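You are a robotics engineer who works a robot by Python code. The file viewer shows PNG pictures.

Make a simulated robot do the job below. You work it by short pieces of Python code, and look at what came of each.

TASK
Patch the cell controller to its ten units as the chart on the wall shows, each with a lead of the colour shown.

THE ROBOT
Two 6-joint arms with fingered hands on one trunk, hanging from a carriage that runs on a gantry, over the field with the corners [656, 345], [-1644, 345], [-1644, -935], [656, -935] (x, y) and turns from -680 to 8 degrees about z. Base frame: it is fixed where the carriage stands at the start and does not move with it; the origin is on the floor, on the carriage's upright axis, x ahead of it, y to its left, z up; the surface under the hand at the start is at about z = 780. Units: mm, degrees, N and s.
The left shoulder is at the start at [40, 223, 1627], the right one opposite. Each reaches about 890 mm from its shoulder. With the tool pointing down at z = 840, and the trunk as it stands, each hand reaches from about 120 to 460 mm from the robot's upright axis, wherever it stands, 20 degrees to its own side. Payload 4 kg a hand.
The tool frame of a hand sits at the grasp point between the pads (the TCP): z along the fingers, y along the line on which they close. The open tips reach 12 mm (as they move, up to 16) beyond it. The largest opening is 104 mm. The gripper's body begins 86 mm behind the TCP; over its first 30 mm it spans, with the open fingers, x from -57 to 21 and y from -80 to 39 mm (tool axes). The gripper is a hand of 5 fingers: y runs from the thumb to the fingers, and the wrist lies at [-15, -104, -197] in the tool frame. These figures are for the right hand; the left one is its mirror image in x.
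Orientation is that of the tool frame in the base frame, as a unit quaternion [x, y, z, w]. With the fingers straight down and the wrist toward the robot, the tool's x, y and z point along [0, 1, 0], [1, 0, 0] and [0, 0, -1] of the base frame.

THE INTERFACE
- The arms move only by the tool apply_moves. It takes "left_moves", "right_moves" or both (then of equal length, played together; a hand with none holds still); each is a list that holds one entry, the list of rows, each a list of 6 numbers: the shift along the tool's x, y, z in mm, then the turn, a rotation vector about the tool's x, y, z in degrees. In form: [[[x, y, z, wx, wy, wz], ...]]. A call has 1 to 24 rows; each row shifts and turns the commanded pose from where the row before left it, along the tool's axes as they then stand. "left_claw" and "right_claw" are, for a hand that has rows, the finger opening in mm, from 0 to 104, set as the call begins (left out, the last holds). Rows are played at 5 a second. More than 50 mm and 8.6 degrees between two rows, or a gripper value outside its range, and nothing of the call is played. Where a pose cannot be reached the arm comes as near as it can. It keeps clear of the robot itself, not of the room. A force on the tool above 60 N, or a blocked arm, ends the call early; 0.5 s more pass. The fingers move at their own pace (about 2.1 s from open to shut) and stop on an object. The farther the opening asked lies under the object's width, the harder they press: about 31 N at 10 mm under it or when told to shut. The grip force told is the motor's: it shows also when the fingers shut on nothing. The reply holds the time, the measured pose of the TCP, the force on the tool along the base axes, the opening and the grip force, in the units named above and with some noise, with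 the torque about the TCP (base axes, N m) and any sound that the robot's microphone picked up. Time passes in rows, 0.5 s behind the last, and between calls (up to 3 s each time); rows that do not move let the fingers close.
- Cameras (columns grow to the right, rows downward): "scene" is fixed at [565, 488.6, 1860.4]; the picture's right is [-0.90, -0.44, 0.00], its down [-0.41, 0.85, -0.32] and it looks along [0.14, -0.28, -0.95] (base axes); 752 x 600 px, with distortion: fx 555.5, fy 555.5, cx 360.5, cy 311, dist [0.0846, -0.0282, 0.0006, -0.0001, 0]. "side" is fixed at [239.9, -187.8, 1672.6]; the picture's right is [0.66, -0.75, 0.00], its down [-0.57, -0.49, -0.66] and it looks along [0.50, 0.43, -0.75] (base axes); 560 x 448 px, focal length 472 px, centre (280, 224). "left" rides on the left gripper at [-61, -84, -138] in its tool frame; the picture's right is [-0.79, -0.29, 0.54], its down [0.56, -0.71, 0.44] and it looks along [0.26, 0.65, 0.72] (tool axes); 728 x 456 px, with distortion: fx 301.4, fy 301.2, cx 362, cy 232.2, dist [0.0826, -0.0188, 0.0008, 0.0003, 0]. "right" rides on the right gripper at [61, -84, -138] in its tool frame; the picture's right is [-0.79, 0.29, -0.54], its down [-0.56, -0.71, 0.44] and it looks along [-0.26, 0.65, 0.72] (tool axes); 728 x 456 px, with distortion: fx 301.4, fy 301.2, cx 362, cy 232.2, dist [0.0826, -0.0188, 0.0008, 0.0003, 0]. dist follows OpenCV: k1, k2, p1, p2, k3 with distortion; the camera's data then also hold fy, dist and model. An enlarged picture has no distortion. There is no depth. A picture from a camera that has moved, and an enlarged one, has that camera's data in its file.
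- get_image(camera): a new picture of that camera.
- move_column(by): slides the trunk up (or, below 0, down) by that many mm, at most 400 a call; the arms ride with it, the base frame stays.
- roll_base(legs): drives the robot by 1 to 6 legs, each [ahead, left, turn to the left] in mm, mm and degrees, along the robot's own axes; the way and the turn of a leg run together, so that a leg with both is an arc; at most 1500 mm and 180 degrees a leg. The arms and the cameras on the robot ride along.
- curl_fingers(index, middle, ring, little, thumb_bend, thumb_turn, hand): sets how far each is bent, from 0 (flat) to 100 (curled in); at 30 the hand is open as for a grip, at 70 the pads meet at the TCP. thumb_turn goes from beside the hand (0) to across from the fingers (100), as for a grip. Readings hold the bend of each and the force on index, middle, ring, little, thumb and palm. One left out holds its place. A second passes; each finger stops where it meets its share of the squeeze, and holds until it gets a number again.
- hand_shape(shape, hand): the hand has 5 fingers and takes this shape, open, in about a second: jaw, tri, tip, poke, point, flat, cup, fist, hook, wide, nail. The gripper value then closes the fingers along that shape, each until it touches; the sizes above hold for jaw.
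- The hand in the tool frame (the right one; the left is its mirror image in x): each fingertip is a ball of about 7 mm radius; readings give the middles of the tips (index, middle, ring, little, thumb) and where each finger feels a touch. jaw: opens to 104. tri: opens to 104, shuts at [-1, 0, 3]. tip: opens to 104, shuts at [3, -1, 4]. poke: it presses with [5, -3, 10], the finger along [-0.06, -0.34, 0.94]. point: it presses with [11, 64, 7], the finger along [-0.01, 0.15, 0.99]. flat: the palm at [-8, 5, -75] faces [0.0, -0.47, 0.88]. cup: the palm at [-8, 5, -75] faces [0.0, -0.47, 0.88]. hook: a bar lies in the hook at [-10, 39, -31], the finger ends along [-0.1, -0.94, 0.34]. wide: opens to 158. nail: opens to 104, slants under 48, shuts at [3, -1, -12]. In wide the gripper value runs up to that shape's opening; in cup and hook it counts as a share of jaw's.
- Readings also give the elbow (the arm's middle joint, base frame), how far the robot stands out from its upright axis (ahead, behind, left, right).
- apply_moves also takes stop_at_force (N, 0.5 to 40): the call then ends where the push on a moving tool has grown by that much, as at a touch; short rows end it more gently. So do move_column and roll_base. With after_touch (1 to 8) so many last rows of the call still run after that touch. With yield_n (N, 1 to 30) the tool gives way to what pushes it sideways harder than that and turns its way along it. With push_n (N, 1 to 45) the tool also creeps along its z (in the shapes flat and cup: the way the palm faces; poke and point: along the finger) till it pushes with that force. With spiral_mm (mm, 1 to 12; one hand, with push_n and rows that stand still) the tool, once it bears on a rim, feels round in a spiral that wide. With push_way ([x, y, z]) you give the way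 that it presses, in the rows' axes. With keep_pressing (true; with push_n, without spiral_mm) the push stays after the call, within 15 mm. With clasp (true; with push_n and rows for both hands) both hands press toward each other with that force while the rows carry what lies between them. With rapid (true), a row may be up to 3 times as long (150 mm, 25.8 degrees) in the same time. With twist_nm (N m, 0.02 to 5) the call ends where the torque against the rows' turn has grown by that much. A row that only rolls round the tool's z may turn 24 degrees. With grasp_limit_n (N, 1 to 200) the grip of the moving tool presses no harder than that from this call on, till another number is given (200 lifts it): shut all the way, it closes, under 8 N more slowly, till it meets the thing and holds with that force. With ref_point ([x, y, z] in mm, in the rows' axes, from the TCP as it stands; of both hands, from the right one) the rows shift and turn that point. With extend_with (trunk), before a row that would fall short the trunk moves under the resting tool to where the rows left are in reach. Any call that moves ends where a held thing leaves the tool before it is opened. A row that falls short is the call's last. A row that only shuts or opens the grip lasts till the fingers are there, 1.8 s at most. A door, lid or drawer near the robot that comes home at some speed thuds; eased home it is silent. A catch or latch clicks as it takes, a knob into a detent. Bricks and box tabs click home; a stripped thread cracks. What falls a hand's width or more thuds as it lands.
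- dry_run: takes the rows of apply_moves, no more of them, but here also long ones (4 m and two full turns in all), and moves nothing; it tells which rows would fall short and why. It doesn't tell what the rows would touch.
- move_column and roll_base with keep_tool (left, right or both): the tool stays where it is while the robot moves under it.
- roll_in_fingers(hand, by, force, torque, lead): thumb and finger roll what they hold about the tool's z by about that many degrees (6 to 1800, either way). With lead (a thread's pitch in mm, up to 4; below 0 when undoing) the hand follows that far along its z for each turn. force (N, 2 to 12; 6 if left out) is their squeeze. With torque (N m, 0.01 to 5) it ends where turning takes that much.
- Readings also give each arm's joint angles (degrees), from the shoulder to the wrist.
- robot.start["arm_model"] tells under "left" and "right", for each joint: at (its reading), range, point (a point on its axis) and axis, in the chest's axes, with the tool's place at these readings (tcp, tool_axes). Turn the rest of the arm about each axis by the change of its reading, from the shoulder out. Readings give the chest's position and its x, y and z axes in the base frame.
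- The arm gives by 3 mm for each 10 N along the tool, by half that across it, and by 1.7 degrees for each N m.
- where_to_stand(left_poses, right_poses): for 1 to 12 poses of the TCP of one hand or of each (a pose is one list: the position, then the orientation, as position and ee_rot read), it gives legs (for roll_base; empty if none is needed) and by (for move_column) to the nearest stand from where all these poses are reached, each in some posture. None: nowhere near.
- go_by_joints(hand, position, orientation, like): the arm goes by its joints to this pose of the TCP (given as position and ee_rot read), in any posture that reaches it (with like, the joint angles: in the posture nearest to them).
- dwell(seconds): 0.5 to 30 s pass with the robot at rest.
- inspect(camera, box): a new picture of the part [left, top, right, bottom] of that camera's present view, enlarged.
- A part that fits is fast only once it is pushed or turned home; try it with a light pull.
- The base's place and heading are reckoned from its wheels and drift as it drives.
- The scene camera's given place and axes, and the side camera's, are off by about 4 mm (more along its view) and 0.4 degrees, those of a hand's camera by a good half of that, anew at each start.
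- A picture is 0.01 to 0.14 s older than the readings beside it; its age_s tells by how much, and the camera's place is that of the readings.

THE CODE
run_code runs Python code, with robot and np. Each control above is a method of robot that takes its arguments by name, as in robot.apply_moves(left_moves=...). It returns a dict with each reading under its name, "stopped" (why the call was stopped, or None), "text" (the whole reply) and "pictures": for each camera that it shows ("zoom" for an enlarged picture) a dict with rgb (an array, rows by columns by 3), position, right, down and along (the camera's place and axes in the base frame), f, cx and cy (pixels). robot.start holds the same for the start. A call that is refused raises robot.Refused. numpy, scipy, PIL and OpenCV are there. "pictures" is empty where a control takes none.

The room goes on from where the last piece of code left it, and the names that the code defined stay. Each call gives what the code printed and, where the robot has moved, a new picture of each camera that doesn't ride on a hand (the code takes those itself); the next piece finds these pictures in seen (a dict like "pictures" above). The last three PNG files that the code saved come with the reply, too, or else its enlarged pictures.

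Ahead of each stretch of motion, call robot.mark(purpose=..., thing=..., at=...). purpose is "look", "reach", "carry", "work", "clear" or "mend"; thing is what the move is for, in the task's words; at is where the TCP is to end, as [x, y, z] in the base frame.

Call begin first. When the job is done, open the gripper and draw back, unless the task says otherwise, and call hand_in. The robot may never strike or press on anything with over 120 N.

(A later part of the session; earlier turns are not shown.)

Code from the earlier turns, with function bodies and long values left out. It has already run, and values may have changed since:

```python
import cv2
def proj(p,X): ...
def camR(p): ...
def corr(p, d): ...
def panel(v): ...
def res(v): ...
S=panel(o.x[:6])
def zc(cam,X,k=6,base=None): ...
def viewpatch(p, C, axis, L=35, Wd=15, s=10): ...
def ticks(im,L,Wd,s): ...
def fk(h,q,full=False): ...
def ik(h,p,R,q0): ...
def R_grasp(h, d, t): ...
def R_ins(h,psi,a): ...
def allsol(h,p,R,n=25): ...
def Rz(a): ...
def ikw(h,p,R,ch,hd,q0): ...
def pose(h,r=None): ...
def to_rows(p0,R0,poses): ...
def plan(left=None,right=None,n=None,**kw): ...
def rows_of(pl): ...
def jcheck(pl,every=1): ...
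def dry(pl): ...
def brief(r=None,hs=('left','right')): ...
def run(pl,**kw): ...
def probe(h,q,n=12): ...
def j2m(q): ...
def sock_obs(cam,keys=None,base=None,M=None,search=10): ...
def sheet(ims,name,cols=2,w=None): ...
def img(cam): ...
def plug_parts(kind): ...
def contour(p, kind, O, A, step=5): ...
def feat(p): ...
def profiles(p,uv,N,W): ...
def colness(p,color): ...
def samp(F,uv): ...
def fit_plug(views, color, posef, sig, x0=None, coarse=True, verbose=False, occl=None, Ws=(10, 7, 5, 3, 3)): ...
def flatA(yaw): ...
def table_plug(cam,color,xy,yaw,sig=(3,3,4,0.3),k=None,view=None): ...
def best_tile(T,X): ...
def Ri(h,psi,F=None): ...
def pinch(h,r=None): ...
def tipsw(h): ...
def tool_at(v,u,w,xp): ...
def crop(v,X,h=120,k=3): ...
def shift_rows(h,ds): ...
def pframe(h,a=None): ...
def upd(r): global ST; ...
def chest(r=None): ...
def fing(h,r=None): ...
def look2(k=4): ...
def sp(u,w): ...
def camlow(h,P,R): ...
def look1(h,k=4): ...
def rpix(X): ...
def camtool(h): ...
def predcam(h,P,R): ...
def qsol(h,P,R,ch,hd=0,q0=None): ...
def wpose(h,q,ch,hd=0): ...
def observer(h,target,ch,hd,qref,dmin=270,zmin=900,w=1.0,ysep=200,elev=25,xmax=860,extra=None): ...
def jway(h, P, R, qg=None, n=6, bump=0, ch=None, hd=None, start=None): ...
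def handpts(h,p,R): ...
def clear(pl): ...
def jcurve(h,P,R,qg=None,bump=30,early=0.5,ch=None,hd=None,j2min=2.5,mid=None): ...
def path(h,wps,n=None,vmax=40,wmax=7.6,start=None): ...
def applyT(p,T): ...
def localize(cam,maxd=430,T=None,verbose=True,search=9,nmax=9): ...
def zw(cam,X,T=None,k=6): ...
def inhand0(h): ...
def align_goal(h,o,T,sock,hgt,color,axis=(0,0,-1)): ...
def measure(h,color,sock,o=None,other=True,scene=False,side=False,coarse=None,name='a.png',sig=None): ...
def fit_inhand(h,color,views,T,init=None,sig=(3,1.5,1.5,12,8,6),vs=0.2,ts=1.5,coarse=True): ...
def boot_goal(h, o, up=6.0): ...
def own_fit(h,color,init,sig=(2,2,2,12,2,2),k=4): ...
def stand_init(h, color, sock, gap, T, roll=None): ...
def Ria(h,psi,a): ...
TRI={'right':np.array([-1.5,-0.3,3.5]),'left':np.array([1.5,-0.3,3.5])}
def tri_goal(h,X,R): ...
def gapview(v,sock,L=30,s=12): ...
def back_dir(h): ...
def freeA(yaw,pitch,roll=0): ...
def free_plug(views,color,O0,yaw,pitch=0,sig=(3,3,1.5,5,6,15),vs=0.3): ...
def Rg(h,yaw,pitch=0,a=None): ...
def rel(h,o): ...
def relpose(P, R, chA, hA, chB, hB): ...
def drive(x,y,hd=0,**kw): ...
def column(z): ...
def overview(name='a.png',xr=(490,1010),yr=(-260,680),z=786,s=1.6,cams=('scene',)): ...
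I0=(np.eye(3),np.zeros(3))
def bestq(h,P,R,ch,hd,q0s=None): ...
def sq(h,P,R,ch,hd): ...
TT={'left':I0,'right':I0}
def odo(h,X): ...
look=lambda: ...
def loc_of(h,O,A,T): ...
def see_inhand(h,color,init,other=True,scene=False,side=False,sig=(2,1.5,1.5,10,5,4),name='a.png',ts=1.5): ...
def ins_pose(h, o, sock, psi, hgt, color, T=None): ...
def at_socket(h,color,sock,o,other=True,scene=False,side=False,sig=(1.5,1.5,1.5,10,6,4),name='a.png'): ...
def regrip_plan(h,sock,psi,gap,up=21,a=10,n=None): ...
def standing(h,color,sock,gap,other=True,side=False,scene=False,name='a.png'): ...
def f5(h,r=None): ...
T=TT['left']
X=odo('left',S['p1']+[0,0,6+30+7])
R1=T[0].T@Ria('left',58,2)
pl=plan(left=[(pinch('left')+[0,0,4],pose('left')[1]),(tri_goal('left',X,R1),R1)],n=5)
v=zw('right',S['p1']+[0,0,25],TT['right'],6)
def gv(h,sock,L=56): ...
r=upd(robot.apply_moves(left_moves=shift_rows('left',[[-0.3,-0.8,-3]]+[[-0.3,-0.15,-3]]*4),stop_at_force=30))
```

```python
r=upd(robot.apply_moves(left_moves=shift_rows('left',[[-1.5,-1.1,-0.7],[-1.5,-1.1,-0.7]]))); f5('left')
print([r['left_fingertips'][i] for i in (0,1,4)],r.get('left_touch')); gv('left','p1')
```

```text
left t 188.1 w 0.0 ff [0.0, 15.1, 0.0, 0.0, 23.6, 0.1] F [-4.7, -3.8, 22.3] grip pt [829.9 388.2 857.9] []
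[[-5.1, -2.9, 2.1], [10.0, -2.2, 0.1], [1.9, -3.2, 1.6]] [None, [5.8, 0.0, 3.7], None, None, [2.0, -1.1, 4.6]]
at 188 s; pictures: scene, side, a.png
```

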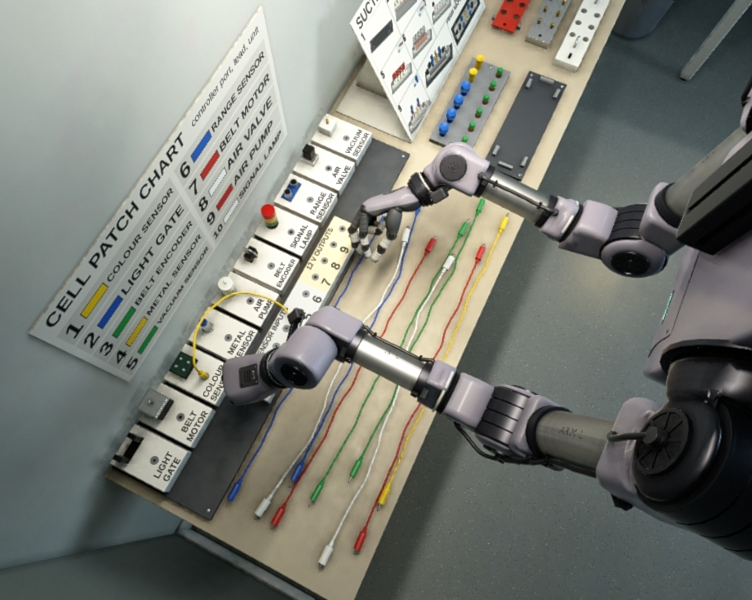

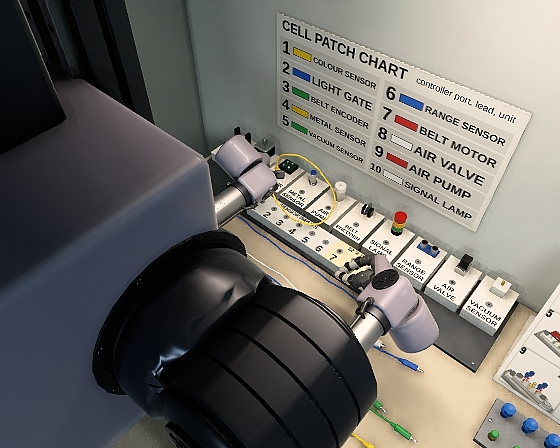

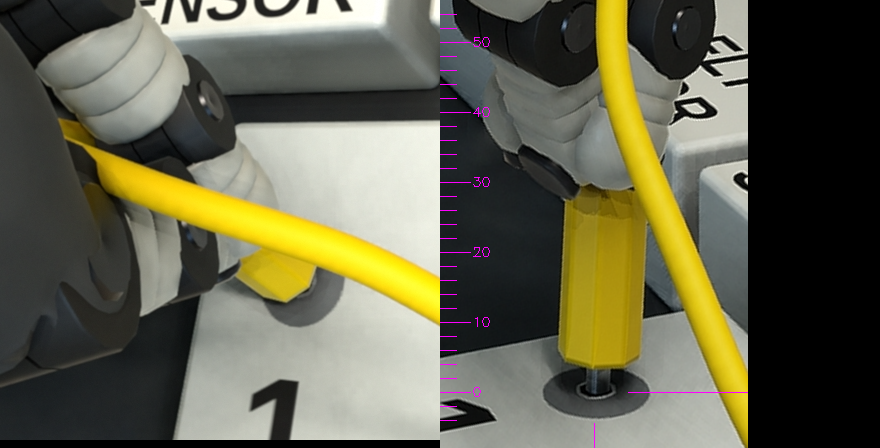

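```python
r=upd(robot.apply_moves(left_moves=shift_rows('left',[[-1.4,-1.1,-0.4]]*3))); f5('left')
print([r['left_fingertips'][i] for i in (0,1,4)],r.get('left_touch')); gv('left','p1')
```

```text
left t 189.2 w 0.0 ff [0.0, 0.0, 0.0, 0.0, 0.0, 0.1] F [-1.4, -1.1, 7.4] grip pt [824.  384.3 851. ] ['heard: snap']
[[-5.3, -2.4, 3.2], [9.5, -1.5, 1.6], [1.9, -3.2, 1.6]] None
at 189 s; pictures: scene, side, a.png
```

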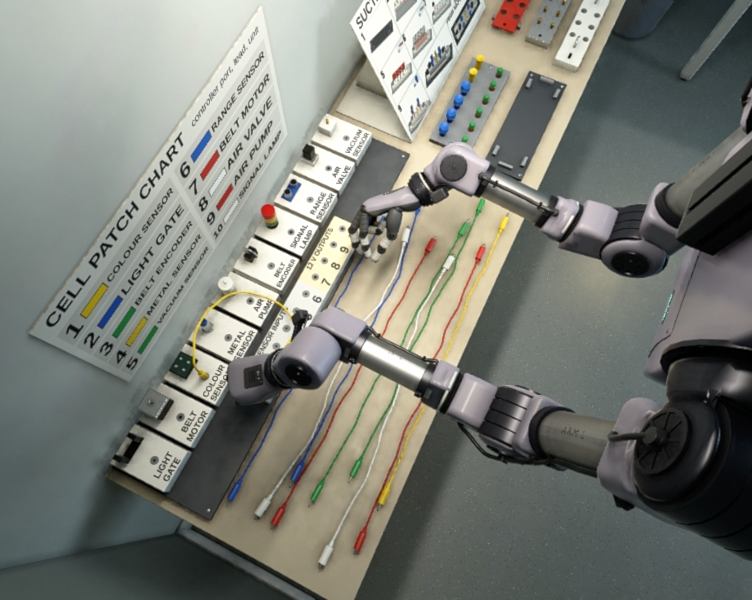

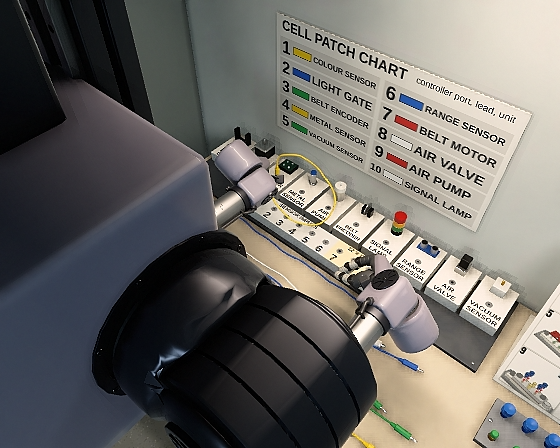

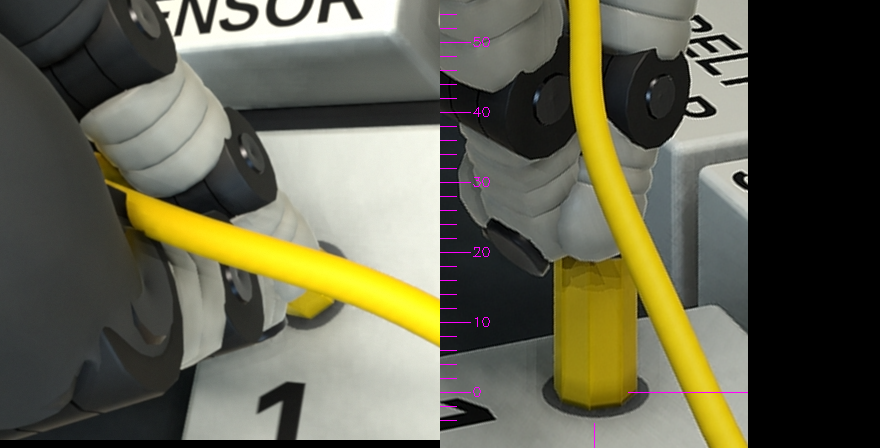

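```python
robot.mark(purpose='work',thing='light pull on yellow plug in port 1',at=[832,390,845])
TT['left']=localize('left',T=TT['left']) or TT['left']
X=odo('left',S['p1']+[0,0,20]); p,R=pose('left'); d=X-(p+R@TRI['left'])+np.array([0.8,0.5,3.3]); print(d)
r=upd(robot.apply_moves(left_moves=shift_rows('left',[[d[0]*0.5,d[1]*0.5,4],[d[0]*0.5,d[1]*0.5,0],[0,0,0],[0,0,(d[2]-4)/2],[0,0,(d[2]-4)/2]]),left_claw=18)); f5('left')
TT['left']=localize('left',T=TT['left']) or TT['left']
X=odo('left',S['p1']+[0,0,20]); p,R=pose('left'); d=X-(p+R@TRI['left']); print(d); gv('left','p1')
```

```text
left 18 marks, residual med 0.03 max 0.09 panel-odom at pinch [ 1.31 -1.06  1.18] rot [-0.    0.06 -0.06]
[ 8.16  6.63 -6.93]
  left t 190.9 w 18.6 ff [29.4, 25.0, 0.0, 0.0, 0.0, 0.0] F [-25.1, -17.7, 28.2] grip pt [823.9 383.7 848.6] []
left 17 marks, residual med 0.04 max 0.10 panel-odom at pinch [ 0.89 -2.52  1.48] rot [-0.02  0.01 -0.05]
[ 7.87  8.1  -8.14]
at 191 s; pictures: scene, side, a.png
```

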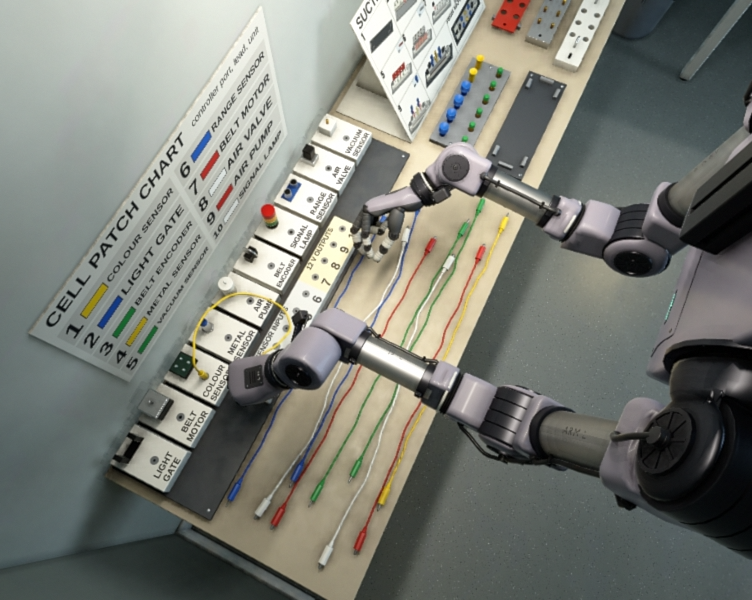

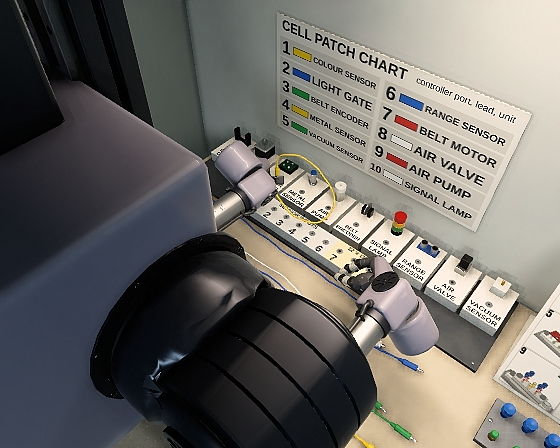

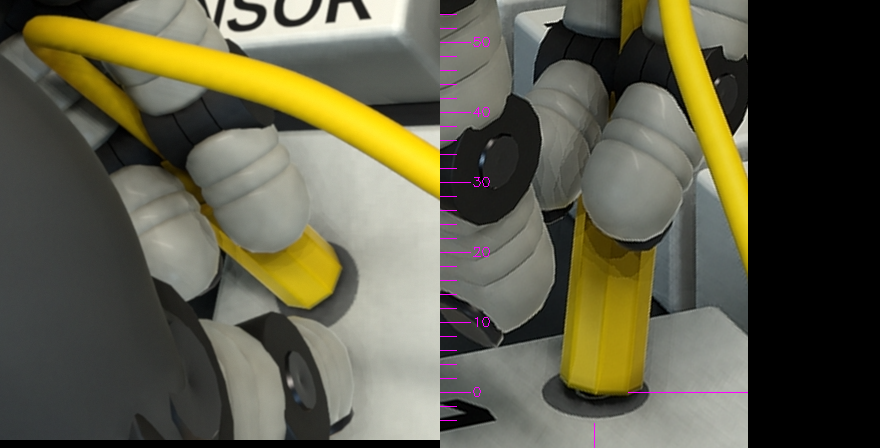

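```python
robot.mark(purpose='mend',thing='free the fingers from the yellow plug',at=[831,389,868])
r=upd(robot.apply_moves(left_moves=shift_rows('left',[[-8,-6,7],[-2,-1.5,8],[0,0,8]]))); f5('left')
print([r['left_fingertips'][i] for i in (0,1,4)],r.get('left_touch')); gv('left','p1')
```

```text
left t 192.0 w 20.3 ff [15.2, 14.4, 0.0, 0.1, 0.1, 0.0] F [-17.7, -11.9, -7.8] grip pt [807.2 374.1 852.1] []
[[-8.0, 28.8, 6.0], [9.4, 24.9, 6.8], [-0.8, -17.1, 3.5]] [[-2.7, 32.8, 5.2], [5.9, 31.7, 9.8], None, None, None]
at 192 s; pictures: scene, side, a.png
```

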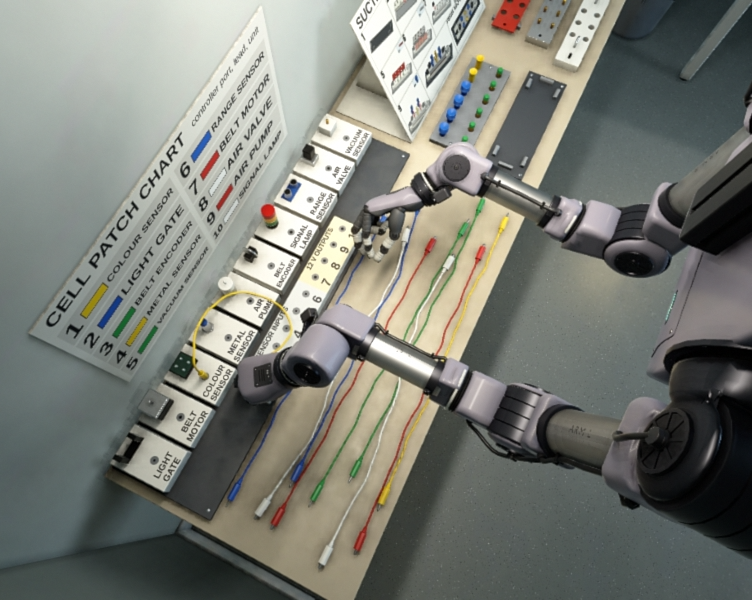

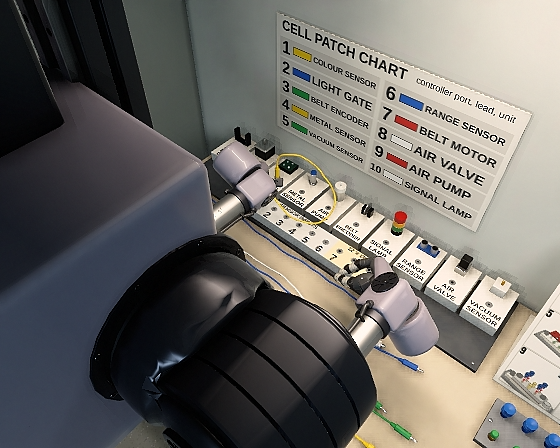

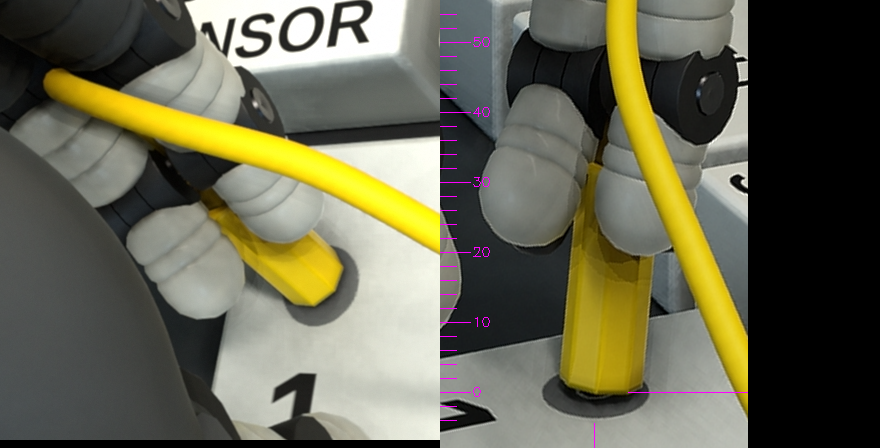

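```python
r=upd(robot.apply_moves(left_moves=shift_rows('left',[[-9,-6,-4],[-6,-4,0],[0,0,6],[0,0,10]]))); f5('left')
print([r['left_fingertips'][i] for i in (0,1,4)],r.get('left_touch')); gv('left','p1',L=64)
```

```text
left t 193.3 w 20.4 ff [0.1, 0.0, 0.1, 0.0, 0.0, 0.1] F [1.1, 1.1, -0.2] grip pt [805.  373.2 874.7] []
[[-6.7, 15.7, 4.3], [9.3, 20.2, 4.9], [-0.8, -17.1, 3.5]] None
at 193 s; pictures: scene, side, a.png
```

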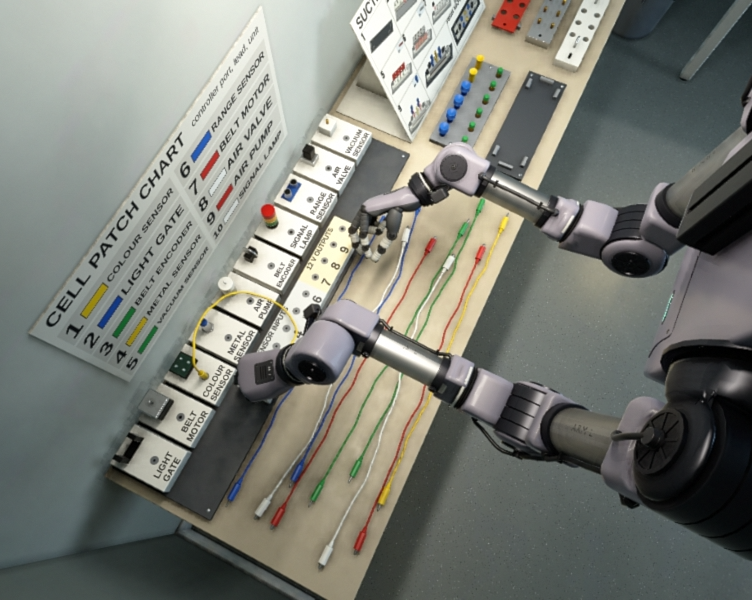

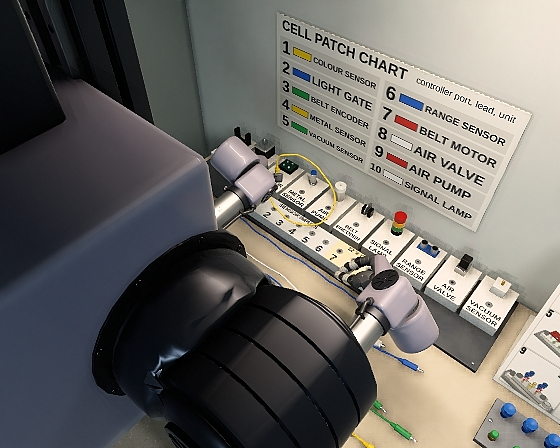

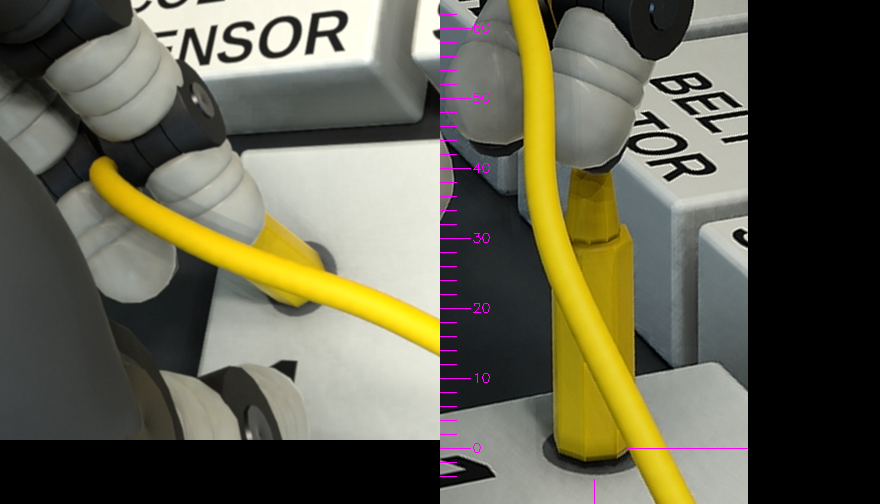

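```python
TT['left']=localize('left',T=TT['left']) or TT['left']
X=odo('left',S['p1']+[0,0,54]); R1=TT['left'][0].T@Ria('left',58,0)
pl=plan(left=[(tri_goal('left',X+[2,1.2,0],R1),R1)],n=4); r=run(pl,stop_at_force=5); f5('left'); gv('left','p1',L=72)
```

```text
left 18 marks, residual med 0.03 max 0.09 panel-odom at pinch [ 0.96 -1.74  0.63] rot [0.06 0.09 0.04]
  left t 195.4 w 18.0 ff [0.1, 0.0, 0.1, 0.0, 0.0, 0.0] F [0.1, -0.6, -0.3] grip pt [833.5 391.9 875.6] []
at 195 s; pictures: scene, side, a.png
```

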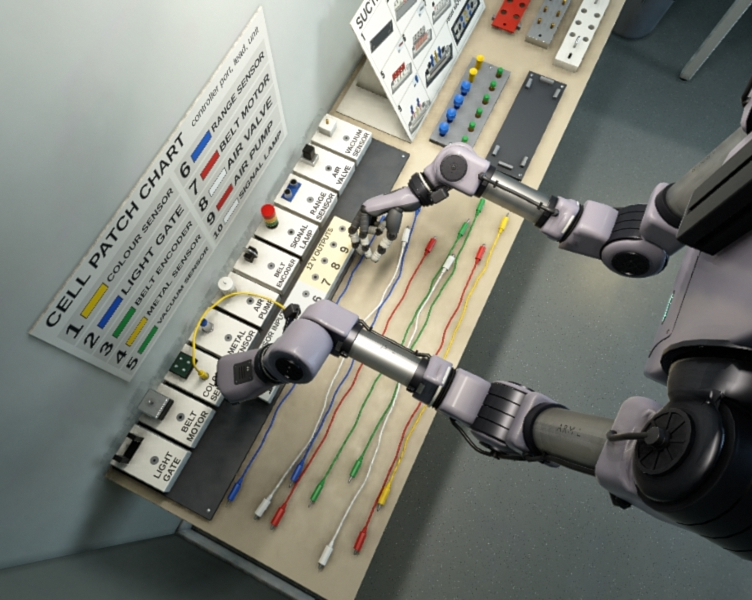

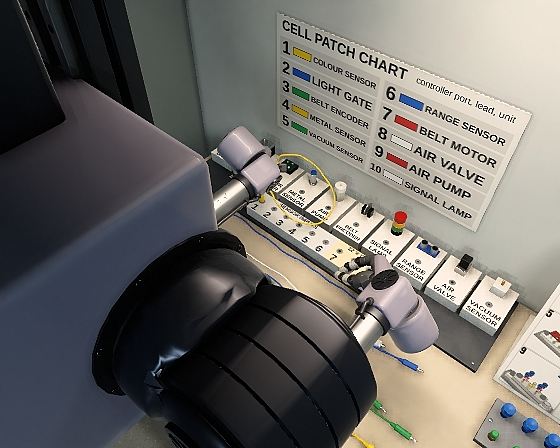

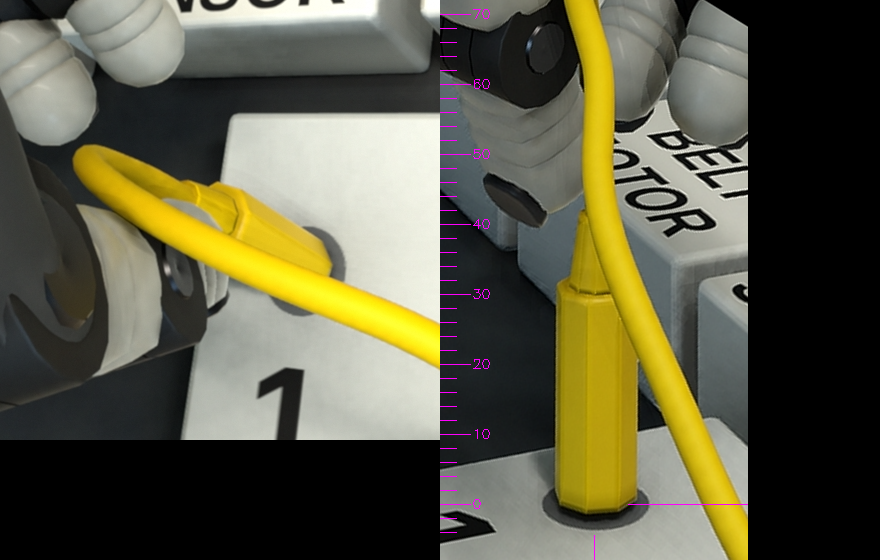

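```python
robot.mark(purpose='work',thing='press yellow plug home in port 1',at=[832,391,845])
TT['left']=localize('left',T=TT['left'],verbose=False) or TT['left']
X=odo('left',S['p1']+[0,0,23]); p,R=pose('left'); d=X-(p+R@TRI['left']); print(d)
r=upd(robot.apply_moves(left_moves=shift_rows('left',[d*0.25,d*0.3,d*0.3,d*0.15]))); f5('left')
TT['left']=localize('left',T=TT['left'],verbose=False) or TT['left']
X=odo('left',S['p1']+[0,0,23]); p,R=pose('left'); d=X-(p+R@TRI['left']); print(d)
r=upd(robot.apply_moves(left_moves=shift_rows('left',[d]+[[0,0,0]]*4),left_claw=0,grasp_limit_n=28)); f5('left')
print([r['left_fingertips'][i] for i in (0,1,4)],r.get('left_touch'))
def ytool(h):
    y=pose(h)[1][:,1].copy(); y[2]=0; return y/np.linalg.norm(y)
F=np.array(r['left_force']); F[2]=0
row=np.array([0,0,-3.])-ytool('left')*1.35
r=upd(robot.apply_moves(left_moves=shift_rows('left',[row+F*0.4]+[row]*3),stop_at_force=22)); f5('left')
print([r['left_fingertips'][i] for i in (0,1,4)],r.get('left_touch'),r['left_ft_torque']); gv('left','p1')
```

```text
[ -1.88  -0.2  -32.02]
  left t 196.5 w 18.0 ff [0.1, 0.0, 0.1, 0.0, 0.0, 0.1] F [-0.4, -0.4, 0.5] grip pt [832.1 390.5 841.3] []
[0.84 2.   2.4 ]
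  left t 198.0 w 3.2 ff [8.6, 2.5, 0.1, 0.0, 11.3, 0.0] F [-0.5, 0.0, -0.3] grip pt [831.3 392.6 843.6] []
[[-5.6, 8.8, 4.7], [10.3, -3.2, 0.0], [-0.6, -10.9, 2.4]] [[-4.0, 5.1, 3.7], [4.2, -1.0, -0.8], None, None, [-0.2, -5.6, 2.7]]
  left t 199.1 w 0.1 ff [17.4, 10.9, 0.0, 0.0, 29.0, 0.1] F [-4.9, -3.0, 16.7] grip pt [830.7 389.9 840.7] []
[[-5.6, 8.8, 4.7], [10.2, -5.9, -0.9], [0.8, -8.3, -0.4]] [[-3.3, 7.8, 4.9], [5.3, -1.9, -1.1], None, None, [2.5, -3.9, 2.2]] [-0.05, -0.06, -0.01]
at 199 s; pictures: scene, side, a.png
```

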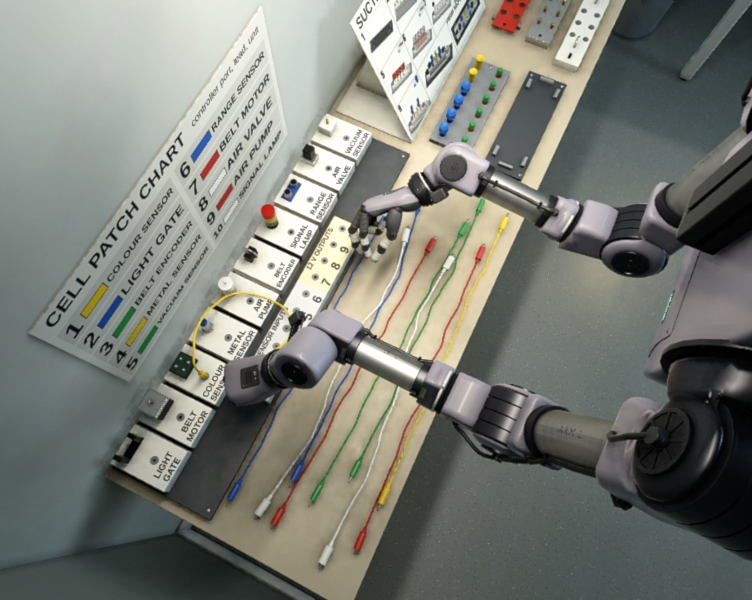

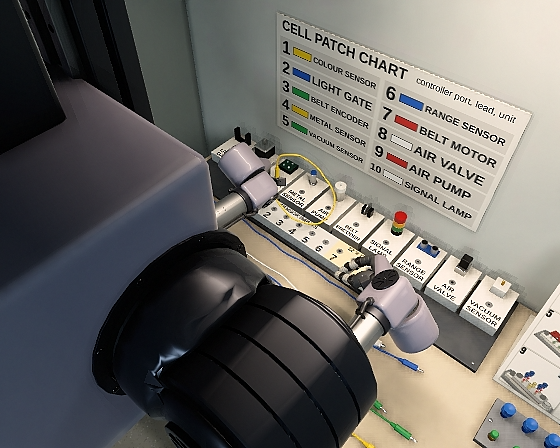

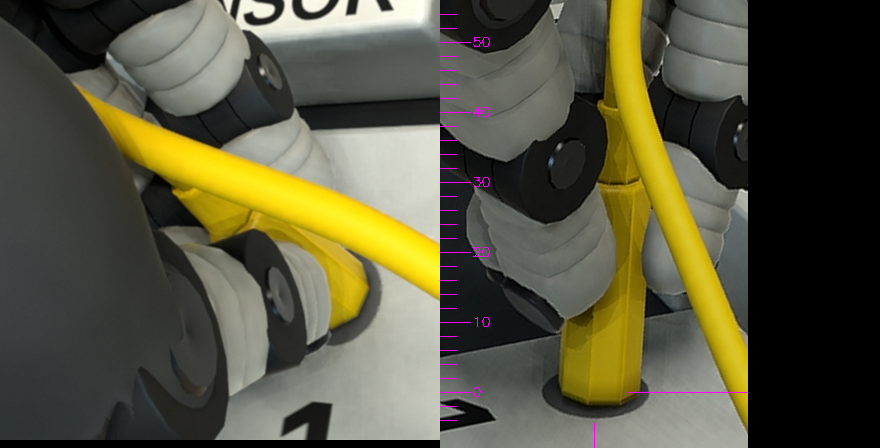

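```python
robot.mark(purpose='work',thing='light pull on yellow plug in port 1',at=[831,391,846])
r=upd(robot.apply_moves(left_moves=shift_rows('left',[-row*1.3-np.array([0.8,0.5,0]),-row*1.2-np.array([0.8,0.5,0]),-row*1.1]),grasp_limit_n=14)); f5('left')
r=upd(robot.apply_moves(left_moves=shift_rows('left',[-row*0.7]*3),stop_at_force=4)); f5('left'); gv('left','p1')
```

```text
left t 200.2 w 0.1 ff [12.1, 6.7, 0.0, 0.0, 14.4, 0.0] F [-1.3, -2.6, 0.6] grip pt [830.  391.1 842.2] []
  left t 201.2 w 0.1 ff [11.0, 6.8, 0.0, 0.0, 12.9, 0.1] F [-1.5, -3.8, -0.2] grip pt [829.9 391.4 842.6] ["stopped in row 3 (left hand): the force on the tool changed by as much as was asked; the commanded pose now lies on the row's line, as far along as the tool got"]
at 201 s; pictures: scene, side, a.png
```

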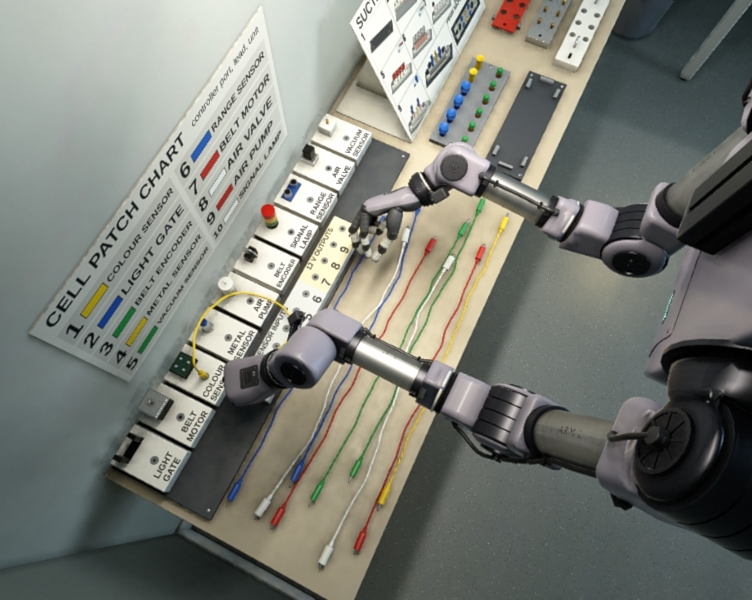

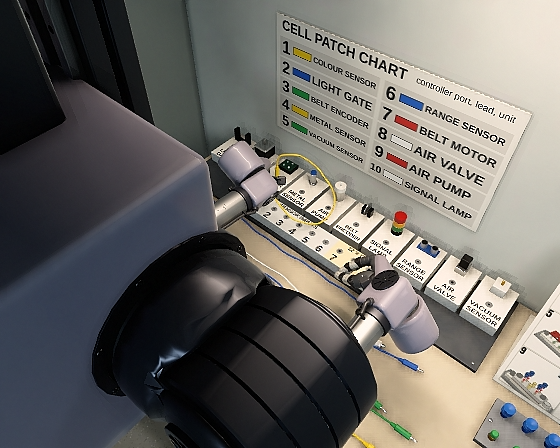

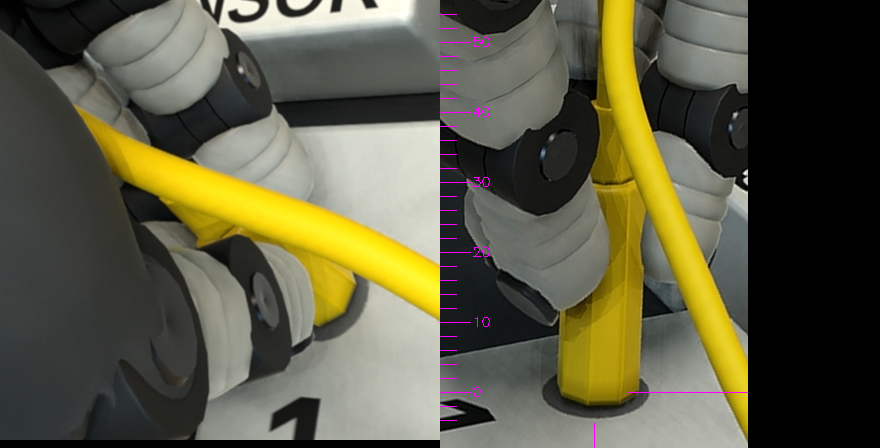

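```python
b=back_dir('left'); P=pinch('left'); R=pose('left')[1]
robot.mark(purpose='clear',thing='yellow lead in port 1',at=[float(v) for v in P+b*90+[-30,0,60]])
pl=plan(left=[(P+b*12+[0,0,12],R),(P+b*50+[-8,0,35],R),(P+b*90+[-30,0,60],R)],n=6)
p0,R0=pose('left'); pl['left']=[(p0,R0),(p0,R0),(p0,R0)]+pl['left']; jcheck(pl)
r=run(pl,left_claw=26,grasp_limit_n=200); f5('left')
TT['right']=localize('right',T=TT['right']) or TT['right']
g=[gapview(zw('right',S[k]+[0,0,15],TT['right'],6),k,L=44,s=8) for k in ('p1','COLOUR SENSOR')]
sheet(g,'a.png',2)
C=np.array([880,320,860.]); sheet([zc('scene',C,3),zc('side',C,3.5),img('right'),img('left')],'b.png',2,w=640)
```

```text
left 9 rows; end q [ -1.   5. 102. -17. -68.  36.] margin 17 err 0.0 min|q6| 55 max step 6
  left t 204.5 w 24.5 ff [0.0, 0.0, 0.0, 0.1, 0.1, 0.0] F [0.6, -0.1, -0.2] grip pt [751.9 467.3 903.2] []
right 17 marks, residual med 0.05 max 0.13 panel-odom at pinch [-0.03  1.    0.78] rot [ 0.07 -0.06 -0.08]
at 204 s; pictures: scene, side, a.png, b.png
```

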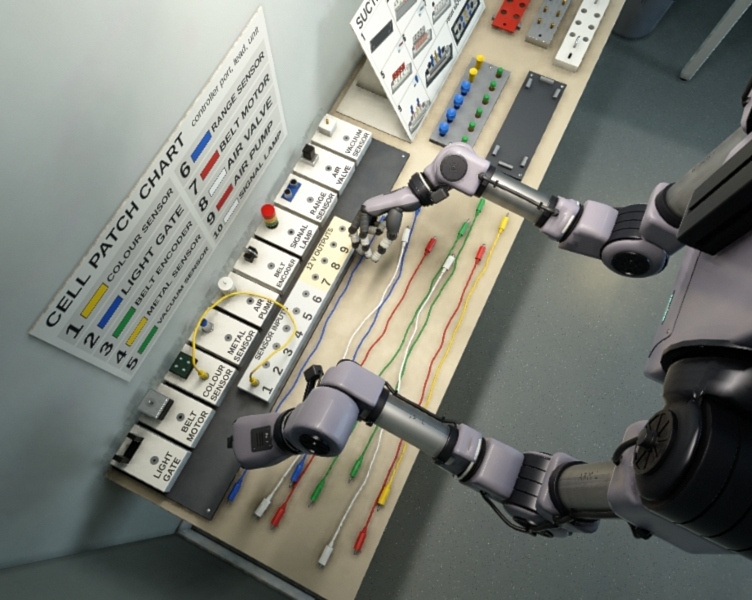

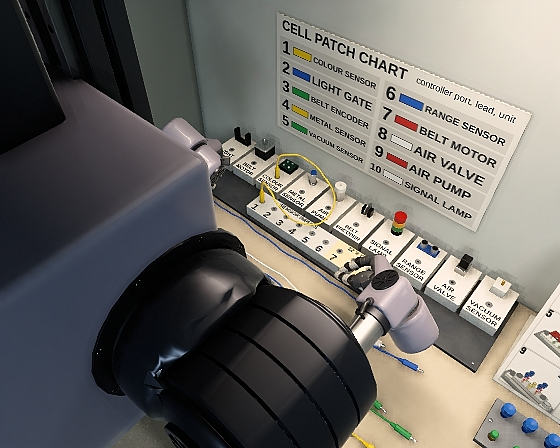

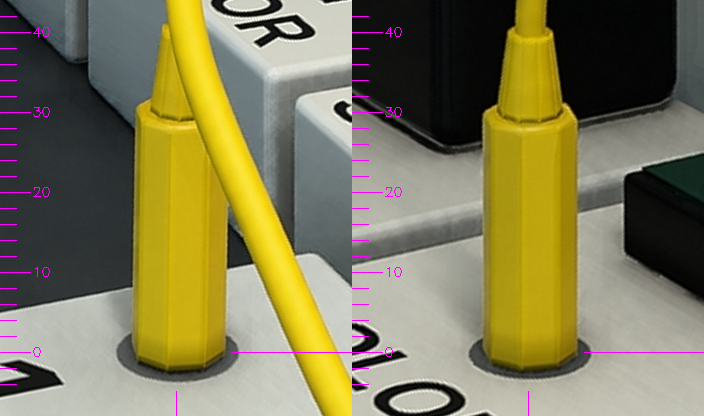

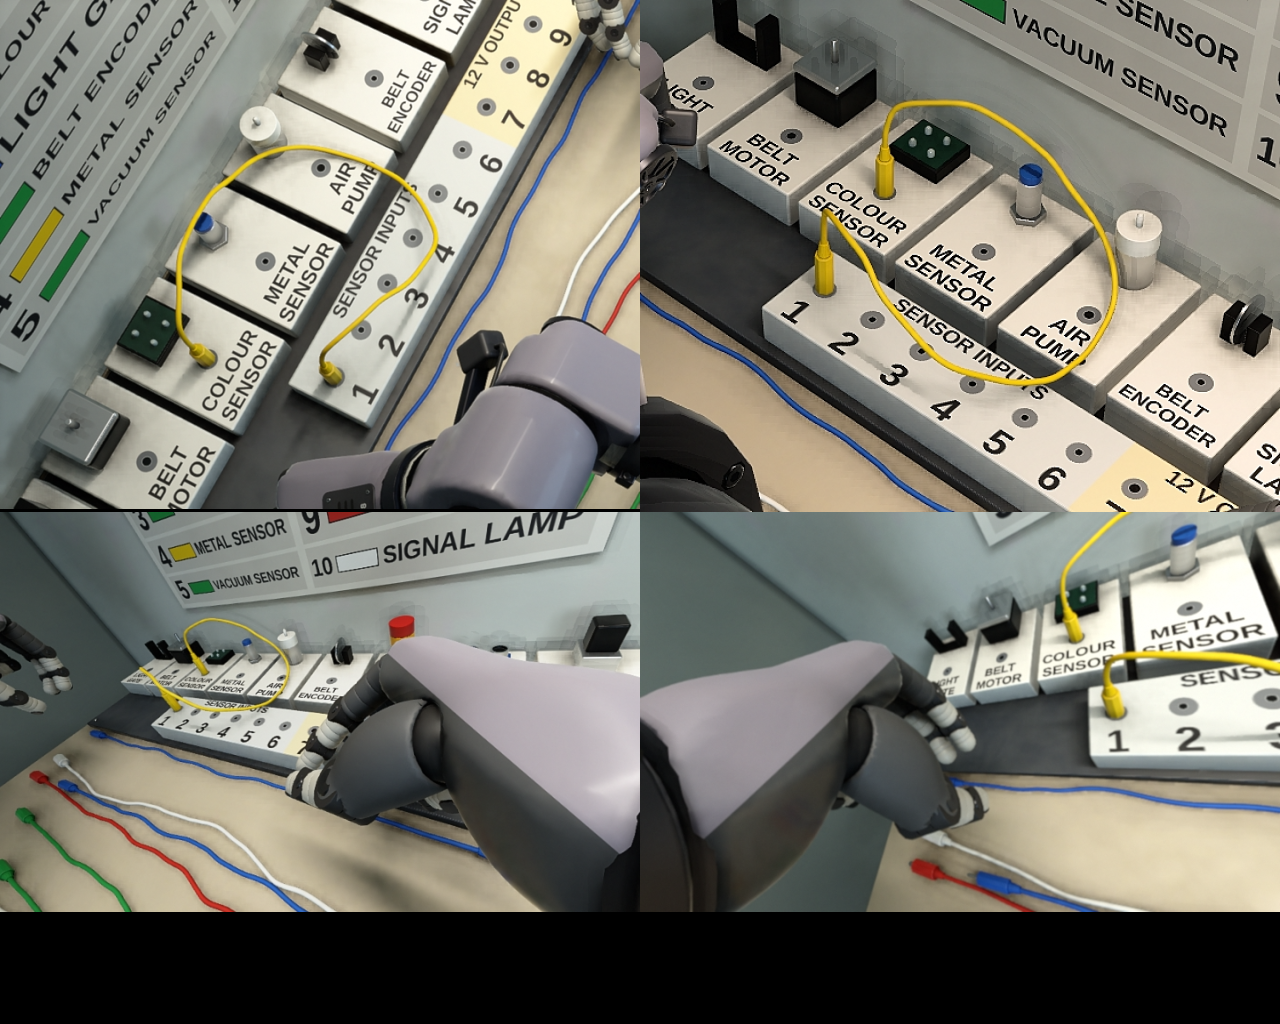

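```python
def cmask(rgb,color):
    h=cv2.cvtColor(rgb,cv2.COLOR_RGB2HSV).astype(int); H_,S_,V_=h[...,0],h[...,1],h[...,2]
    if color=='yellow': return (H_>=20)&(H_<=33)&(S_>150)&(V_>70)
    if color=='blue': return (H_>=102)&(H_<=118)&(S_>130)&(V_>50)
    if color=='green': return (H_>=55)&(H_<=82)&(S_>110)&(V_>45)
    if color=='red': return ((H_<=6)|(H_>=172))&(S_>140)&(V_>50)
    if color=='white': return (S_<45)&(V_>170)
def carve(views,color,xr,yr,zr,step=2.5,dil=3):
    G=np.stack(np.meshgrid(np.arange(*xr,step),np.arange(*yr,step),np.arange(*zr,step),indexing='ij'),-1).reshape(-1,3)
    for v in views:
        m=cv2.dilate(cmask(v['rgb'],color).astype(np.uint8),np.ones((dil,dil),np.uint8)); uv=np.round(proj(v,G)).astype(int); H,W=m.shape
        ok=(uv[:,0]>=0)&(uv[:,0]<W)&(uv[:,1]>=0)&(uv[:,1]<H); ok[ok]=m[uv[ok,1],uv[ok,0]]>0; G=G[ok]
    return G
def thin_pts(G,d=18):
    out=[]; G=G.copy()
    while len(G):
        k=np.linalg.norm(G-G[0],axis=1)<d/2; c=G[k].mean(0); k=np.linalg.norm(G-c,axis=1)<d/2; out.append(G[k].mean(0)); G=G[np.linalg.norm(G-out[-1],axis=1)>d]
    return np.array(out)
vs=[zc('scene',C,3),zc('side',C,3.5),zw('right',C,TT['right'],2)]
G=carve(vs,'yellow',(780,1000),(180,460),(822,980)); print(len(G)); print(thin_pts(G).round(0).tolist())
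sheet([cv2.resize(vs[2]['rgb'],None,fx=0.5,fy=0.5)],'a.png')
```

```text
3187
[[799.0, 289.0, 886.0], [798.0, 308.0, 898.0], [805.0, 276.0, 866.0], [806.0, 310.0, 877.0], [806.0, 329.0, 908.0], [808.0, 294.0, 863.0], [811.0, 329.0, 886.0], [818.0, 260.0, 852.0], [816.0, 350.0, 900.0], [819.0, 323.0, 861.0], [824.0, 372.0, 900.0], [826.0, 339.0, 855.0], [832.0, 390.0, 839.0], [835.0, 246.0, 841.0], [832.0, 386.0, 883.0], [836.0, 388.0, 822.0], [833.0, 388.0, 861.0], [855.0, 236.0, 830.0], [877.0, 232.0, 825.0], [902.0, 233.0, 825.0], [921.0, 418.0, 849.0], [924.0, 419.0, 826.0], [925.0, 238.0, 827.0], [924.0, 419.0, 873.0], [929.0, 411.0, 896.0], [939.0, 265.0, 878.0], [939.0, 390.0, 905.0], [943.0, 248.0, 839.0], [946.0, 258.0, 858.0], [951.0, 368.0, 906.0], [954.0, 283.0, 873.0], [955.0, 306.0, 889.0], [961.0, 265.0, 841.0], [959.0, 341.0, 897.0], [965.0, 281.0, 854.0], [967.0, 303.0, 868.0], [966.0, 323.0, 883.0], [973.0, 272.0, 824.0], [977.0, 286.0, 835.0], [975.0, 298.0, 852.0], [988.0, 292.0, 822.0]]
at 204 s; pictures: a.png
```

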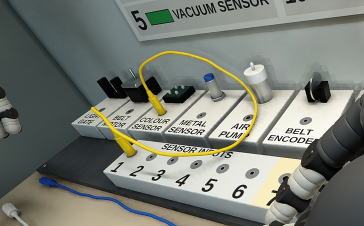

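```python
oL=table_plug('scene','blue',(777,590),90); oR=table_plug('scene','blue',(772,-52),-90)
sheet(oL['ov']+oR['ov'],'a.png',2)
PL=np.array([754,573,787.5]); PR=np.array([754,-35,787.5])
for z in (1390,1410,1430):
  for x in (290,320):
    ch=(x,269,z); print(ch,'L',sq('left',PL,Rg('left',90),ch,0),sq('left',PL+[22,0,25],Rg('left',90),ch,0),'R',sq('right',PR,Rg('right',-90),ch,0))
for z in (1390,1410,1430):
  for x in (400,430):
    ch=(x,343,z); print(ch,[(ps,sq('left',S['LIGHT GATE']+[0,0,25],Ri('left',ps),ch,0)) for ps in (30,50,70)])
for z in (1390,1410,1430):
  for x in (160,200,240):
    ch=(x,341,z); print(ch,[(ps,sq('right',S['p2']+[0,0,25],Ri('right',ps),ch,7.5)) for ps in (80,95,110)])
```

```text
scene blue front [777.13 589.92 785.49] yaw 89.6 sd [0.1  0.19 0.22 0.3 ] [(95, 103)]
scene blue front [777.58 -52.59 785.51] yaw -91.9 sd [0.26 0.66 1.95 0.3 ] [(11, 76)]
(290, 269, 1390) L [   3   -8   51 -103  -49   48] e0 j4 [  4  -9  54 -99 -49  42] e0 j3 R [   3   -8   51 -103  -49   48] e0 j4
(320, 269, 1390) L [  -2   -8   57 -103  -49   47] e0 j3 [ -1  -9  60 -99 -48  41] e0 j3 R [  -2   -8   56 -103  -49   48] e0 j3
(290, 269, 1410) L [   5   -7   43 -106  -50   54] e0 j4 [   7   -8   47 -102  -49   48] e0 j4 R [   5   -7   43 -106  -50   54] e0 j4
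(320, 269, 1410) L [   0   -7   50 -106  -50   53] e0 j4 [   1   -8   54 -102  -49   46] e0 j3 R [   0   -8   50 -106  -50   53] e0 j4
(290, 269, 1430) L [   9   -6   35 -109  -51   61] e0 j5 [   9   -7   40 -105  -50   54] e0 j4 R [   9   -6   35 -109  -51   61] e0 j5
(320, 269, 1430) L [   3   -7   42 -109  -51   59] e0 j5 [   3   -7   47 -105  -50   52] e0 j4 R [   3   -7   42 -109  -51   59] e0 j5
(400, 343, 1390) [(30, '[  0 -10  83 -43 -46  86] e0 j2'), (50, '[ -1  -4  88 -16 -42  55] e0 j7'), (70, '[  1   4  91  13 -46  26] e0 j15')]
(430, 343, 1390) [(30, '[ -5 -11  88 -43 -45  85] e0 j1'), (50, '[ -6  -5  94 -16 -42  55] e0 j7'), (70, '[ -4   4  96  13 -46  27] e0 j15')]
(400, 343, 1410) [(30, '[  0  -9  78 -45 -43  90] e0 j2'), (50, '[ -1  -4  84 -17 -38  57] e0 j8'), (70, '[  1   3  86  14 -42  25] e0 j15')]
(430, 343, 1410) [(30, '[ -5 -10  83 -45 -42  89] e0 j1'), (50, '[ -6  -4  89 -17 -38  56] e0 j7'), (70, '[ -4   4  92  13 -42  25] e0 j15')]
(400, 343, 1430) [(30, '[  1  -9  73 -47 -39  95] e0 j3'), (50, '[  0  -4  79 -18 -34  59] e0 j8'), (70, '[  2   3  82  15 -39  23] e0 j15')]
(430, 343, 1430) [(30, '[ -4  -9  78 -47 -39  94] e0 j2'), (50, '[ -5  -4  84 -18 -34  59] e0 j8'), (70, '[ -3   4  88  14 -39  24] e0 j15')]
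(160, 341, 1390) [(80, '[ 30 -14  47  -9 -31  35] e0 j2'), (95, '[ 34 -10  44  16 -37   5] e0 j8'), (110, '[ 46  -6  26  37 -40 -22] e0 j15')]
(200, 341, 1390) [(80, '[ 21 -16  60 -10 -36  32] e0 j-4'), (95, '[ 24 -11  60  12 -43   7] e0 j2'), (110, '[ 31  -7  52  29 -50 -13] e0 j9')]
(240, 341, 1390) [(80, '[ 13 -18  71 -11 -39  30] e0 j-7'), (95, '[ 16 -13  71  10 -46   7] e0 j-2'), (110, '[ 22  -9  66  25 -54 -11] e0 j4')]
(160, 341, 1410) [(80, '[ 32 -13  39 -10 -26  36] e0 j3'), (95, '[ 37  -9  36  19 -32   2] e0 j9'), (110, '[ 49  -5  17  43 -35 -28] e7 j15')]
(200, 341, 1410) [(80, '[ 22 -15  55 -10 -32  33] e0 j-2'), (95, '[ 26 -11  54  14 -39   6] e0 j3'), (110, '[ 33  -7  46  32 -46 -17] e0 j10')]
(240, 341, 1410) [(80, '[ 14 -17  66 -11 -35  31] e0 j-6'), (95, '[ 17 -13  66  11 -43   6] e0 j-1'), (110, '[ 23  -8  61  27 -51 -13] e0 j4')]
(160, 341, 1430) [(80, '[ 35 -12  28 -12 -18  40] e0 j5'), (95, '[ 45  -8  18  29 -23  -7] e0 j12'), (110, '[ 48  -6  17  43 -32 -30] e17 j15')]
(200, 341, 1430) [(80, '[ 23 -14  48 -11 -27  35] e0 j-1'), (95, '[ 28 -10  48  16 -34   3] e0 j4'), (110, '[ 36  -6  36  36 -41 -22] e0 j12')]
(240, 341, 1430) [(80, '[ 15 -16  61 -11 -31  32] e0 j-5'), (95, '[ 18 -12  61  13 -39   5] e0 j-0'), (110, '[ 24  -8  55  29 -47 -16] e0 j6')]
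at 204 s; pictures: a.png
```

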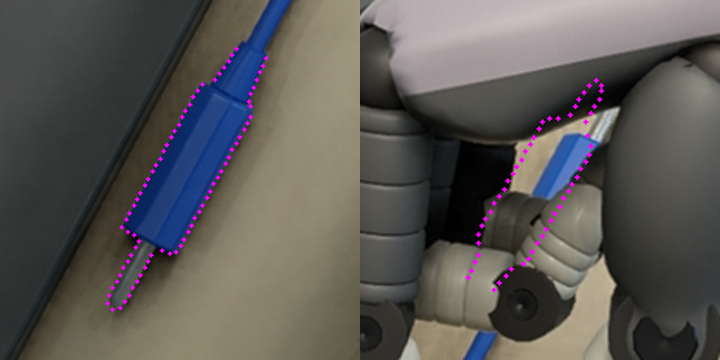

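```python
robot.mark(purpose='reach',thing='blue lead by the plate',at=[760,573,800])
r=drive(295,267,0); print(chest()); 
r=upd(robot.curl_fingers(hand='left',index=63.5,middle=93,thumb_bend=65,thumb_turn=95))
r=upd(robot.curl_fingers(hand='right',index=63.5,middle=93,thumb_bend=65,thumb_turn=95.5)); fing('left'); fing('right')
for h in ('left','right'): TT[h]=localize(h,T=I0) or I0
oR=table_plug('scene','blue',(772,-52),-90); oR2=table_plug('side','blue',(772,-52),-90)
sheet(oR['ov']+oR2['ov'],'a.png',2)
```

```text
(array([ 296.1,  270.1, 1392.7]), -0.06875490241335828)
  left bend [63.0, 93.0, 95.0, 96.0, 64.0, 97.0] tips [-7.2, 16.3, 4.1] [-6.1, -15.0, 3.3] ff 0.1 0.1 w 16.8 grip 0.1 F [0.5, -0.5, -0.7] touch [] tipsw [[784.9, 624.8, 903.1], [757.8, 609.1, 902.9]] 
  right bend [63.0, 85.0, 95.0, 96.0, 66.0, 98.0] tips [6.8, 16.1, 3.1] [4.8, -15.4, 3.2] ff 0.1 0.1 w 16.7 grip 0.1 F [0.4, 0.2, 0.7] touch [] tipsw [[774.1, 247.7, 892.7], [743.1, 242.2, 890.5]] 
left 8 marks, residual med 0.02 max 0.06 panel-odom at pinch [ 1.97 -2.79  1.34] rot [-0.08 -0.04 -0.02]
right 5 marks, residual med 0.03 max 0.10 panel-odom at pinch [-0.34  0.36 -0.52] rot [ 0.03  0.13 -0.04]
scene blue front [772.46 -51.34 785.49] yaw -90.2 sd [0.15 0.32 0.34 0.3 ] [(60, 76)]
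side blue front [773.17 -49.6  785.51] yaw -90.2 sd [0.22 0.24 0.34 0.3 ] [(80, 86)]
at 209 s; pictures: scene, side, a.png
```

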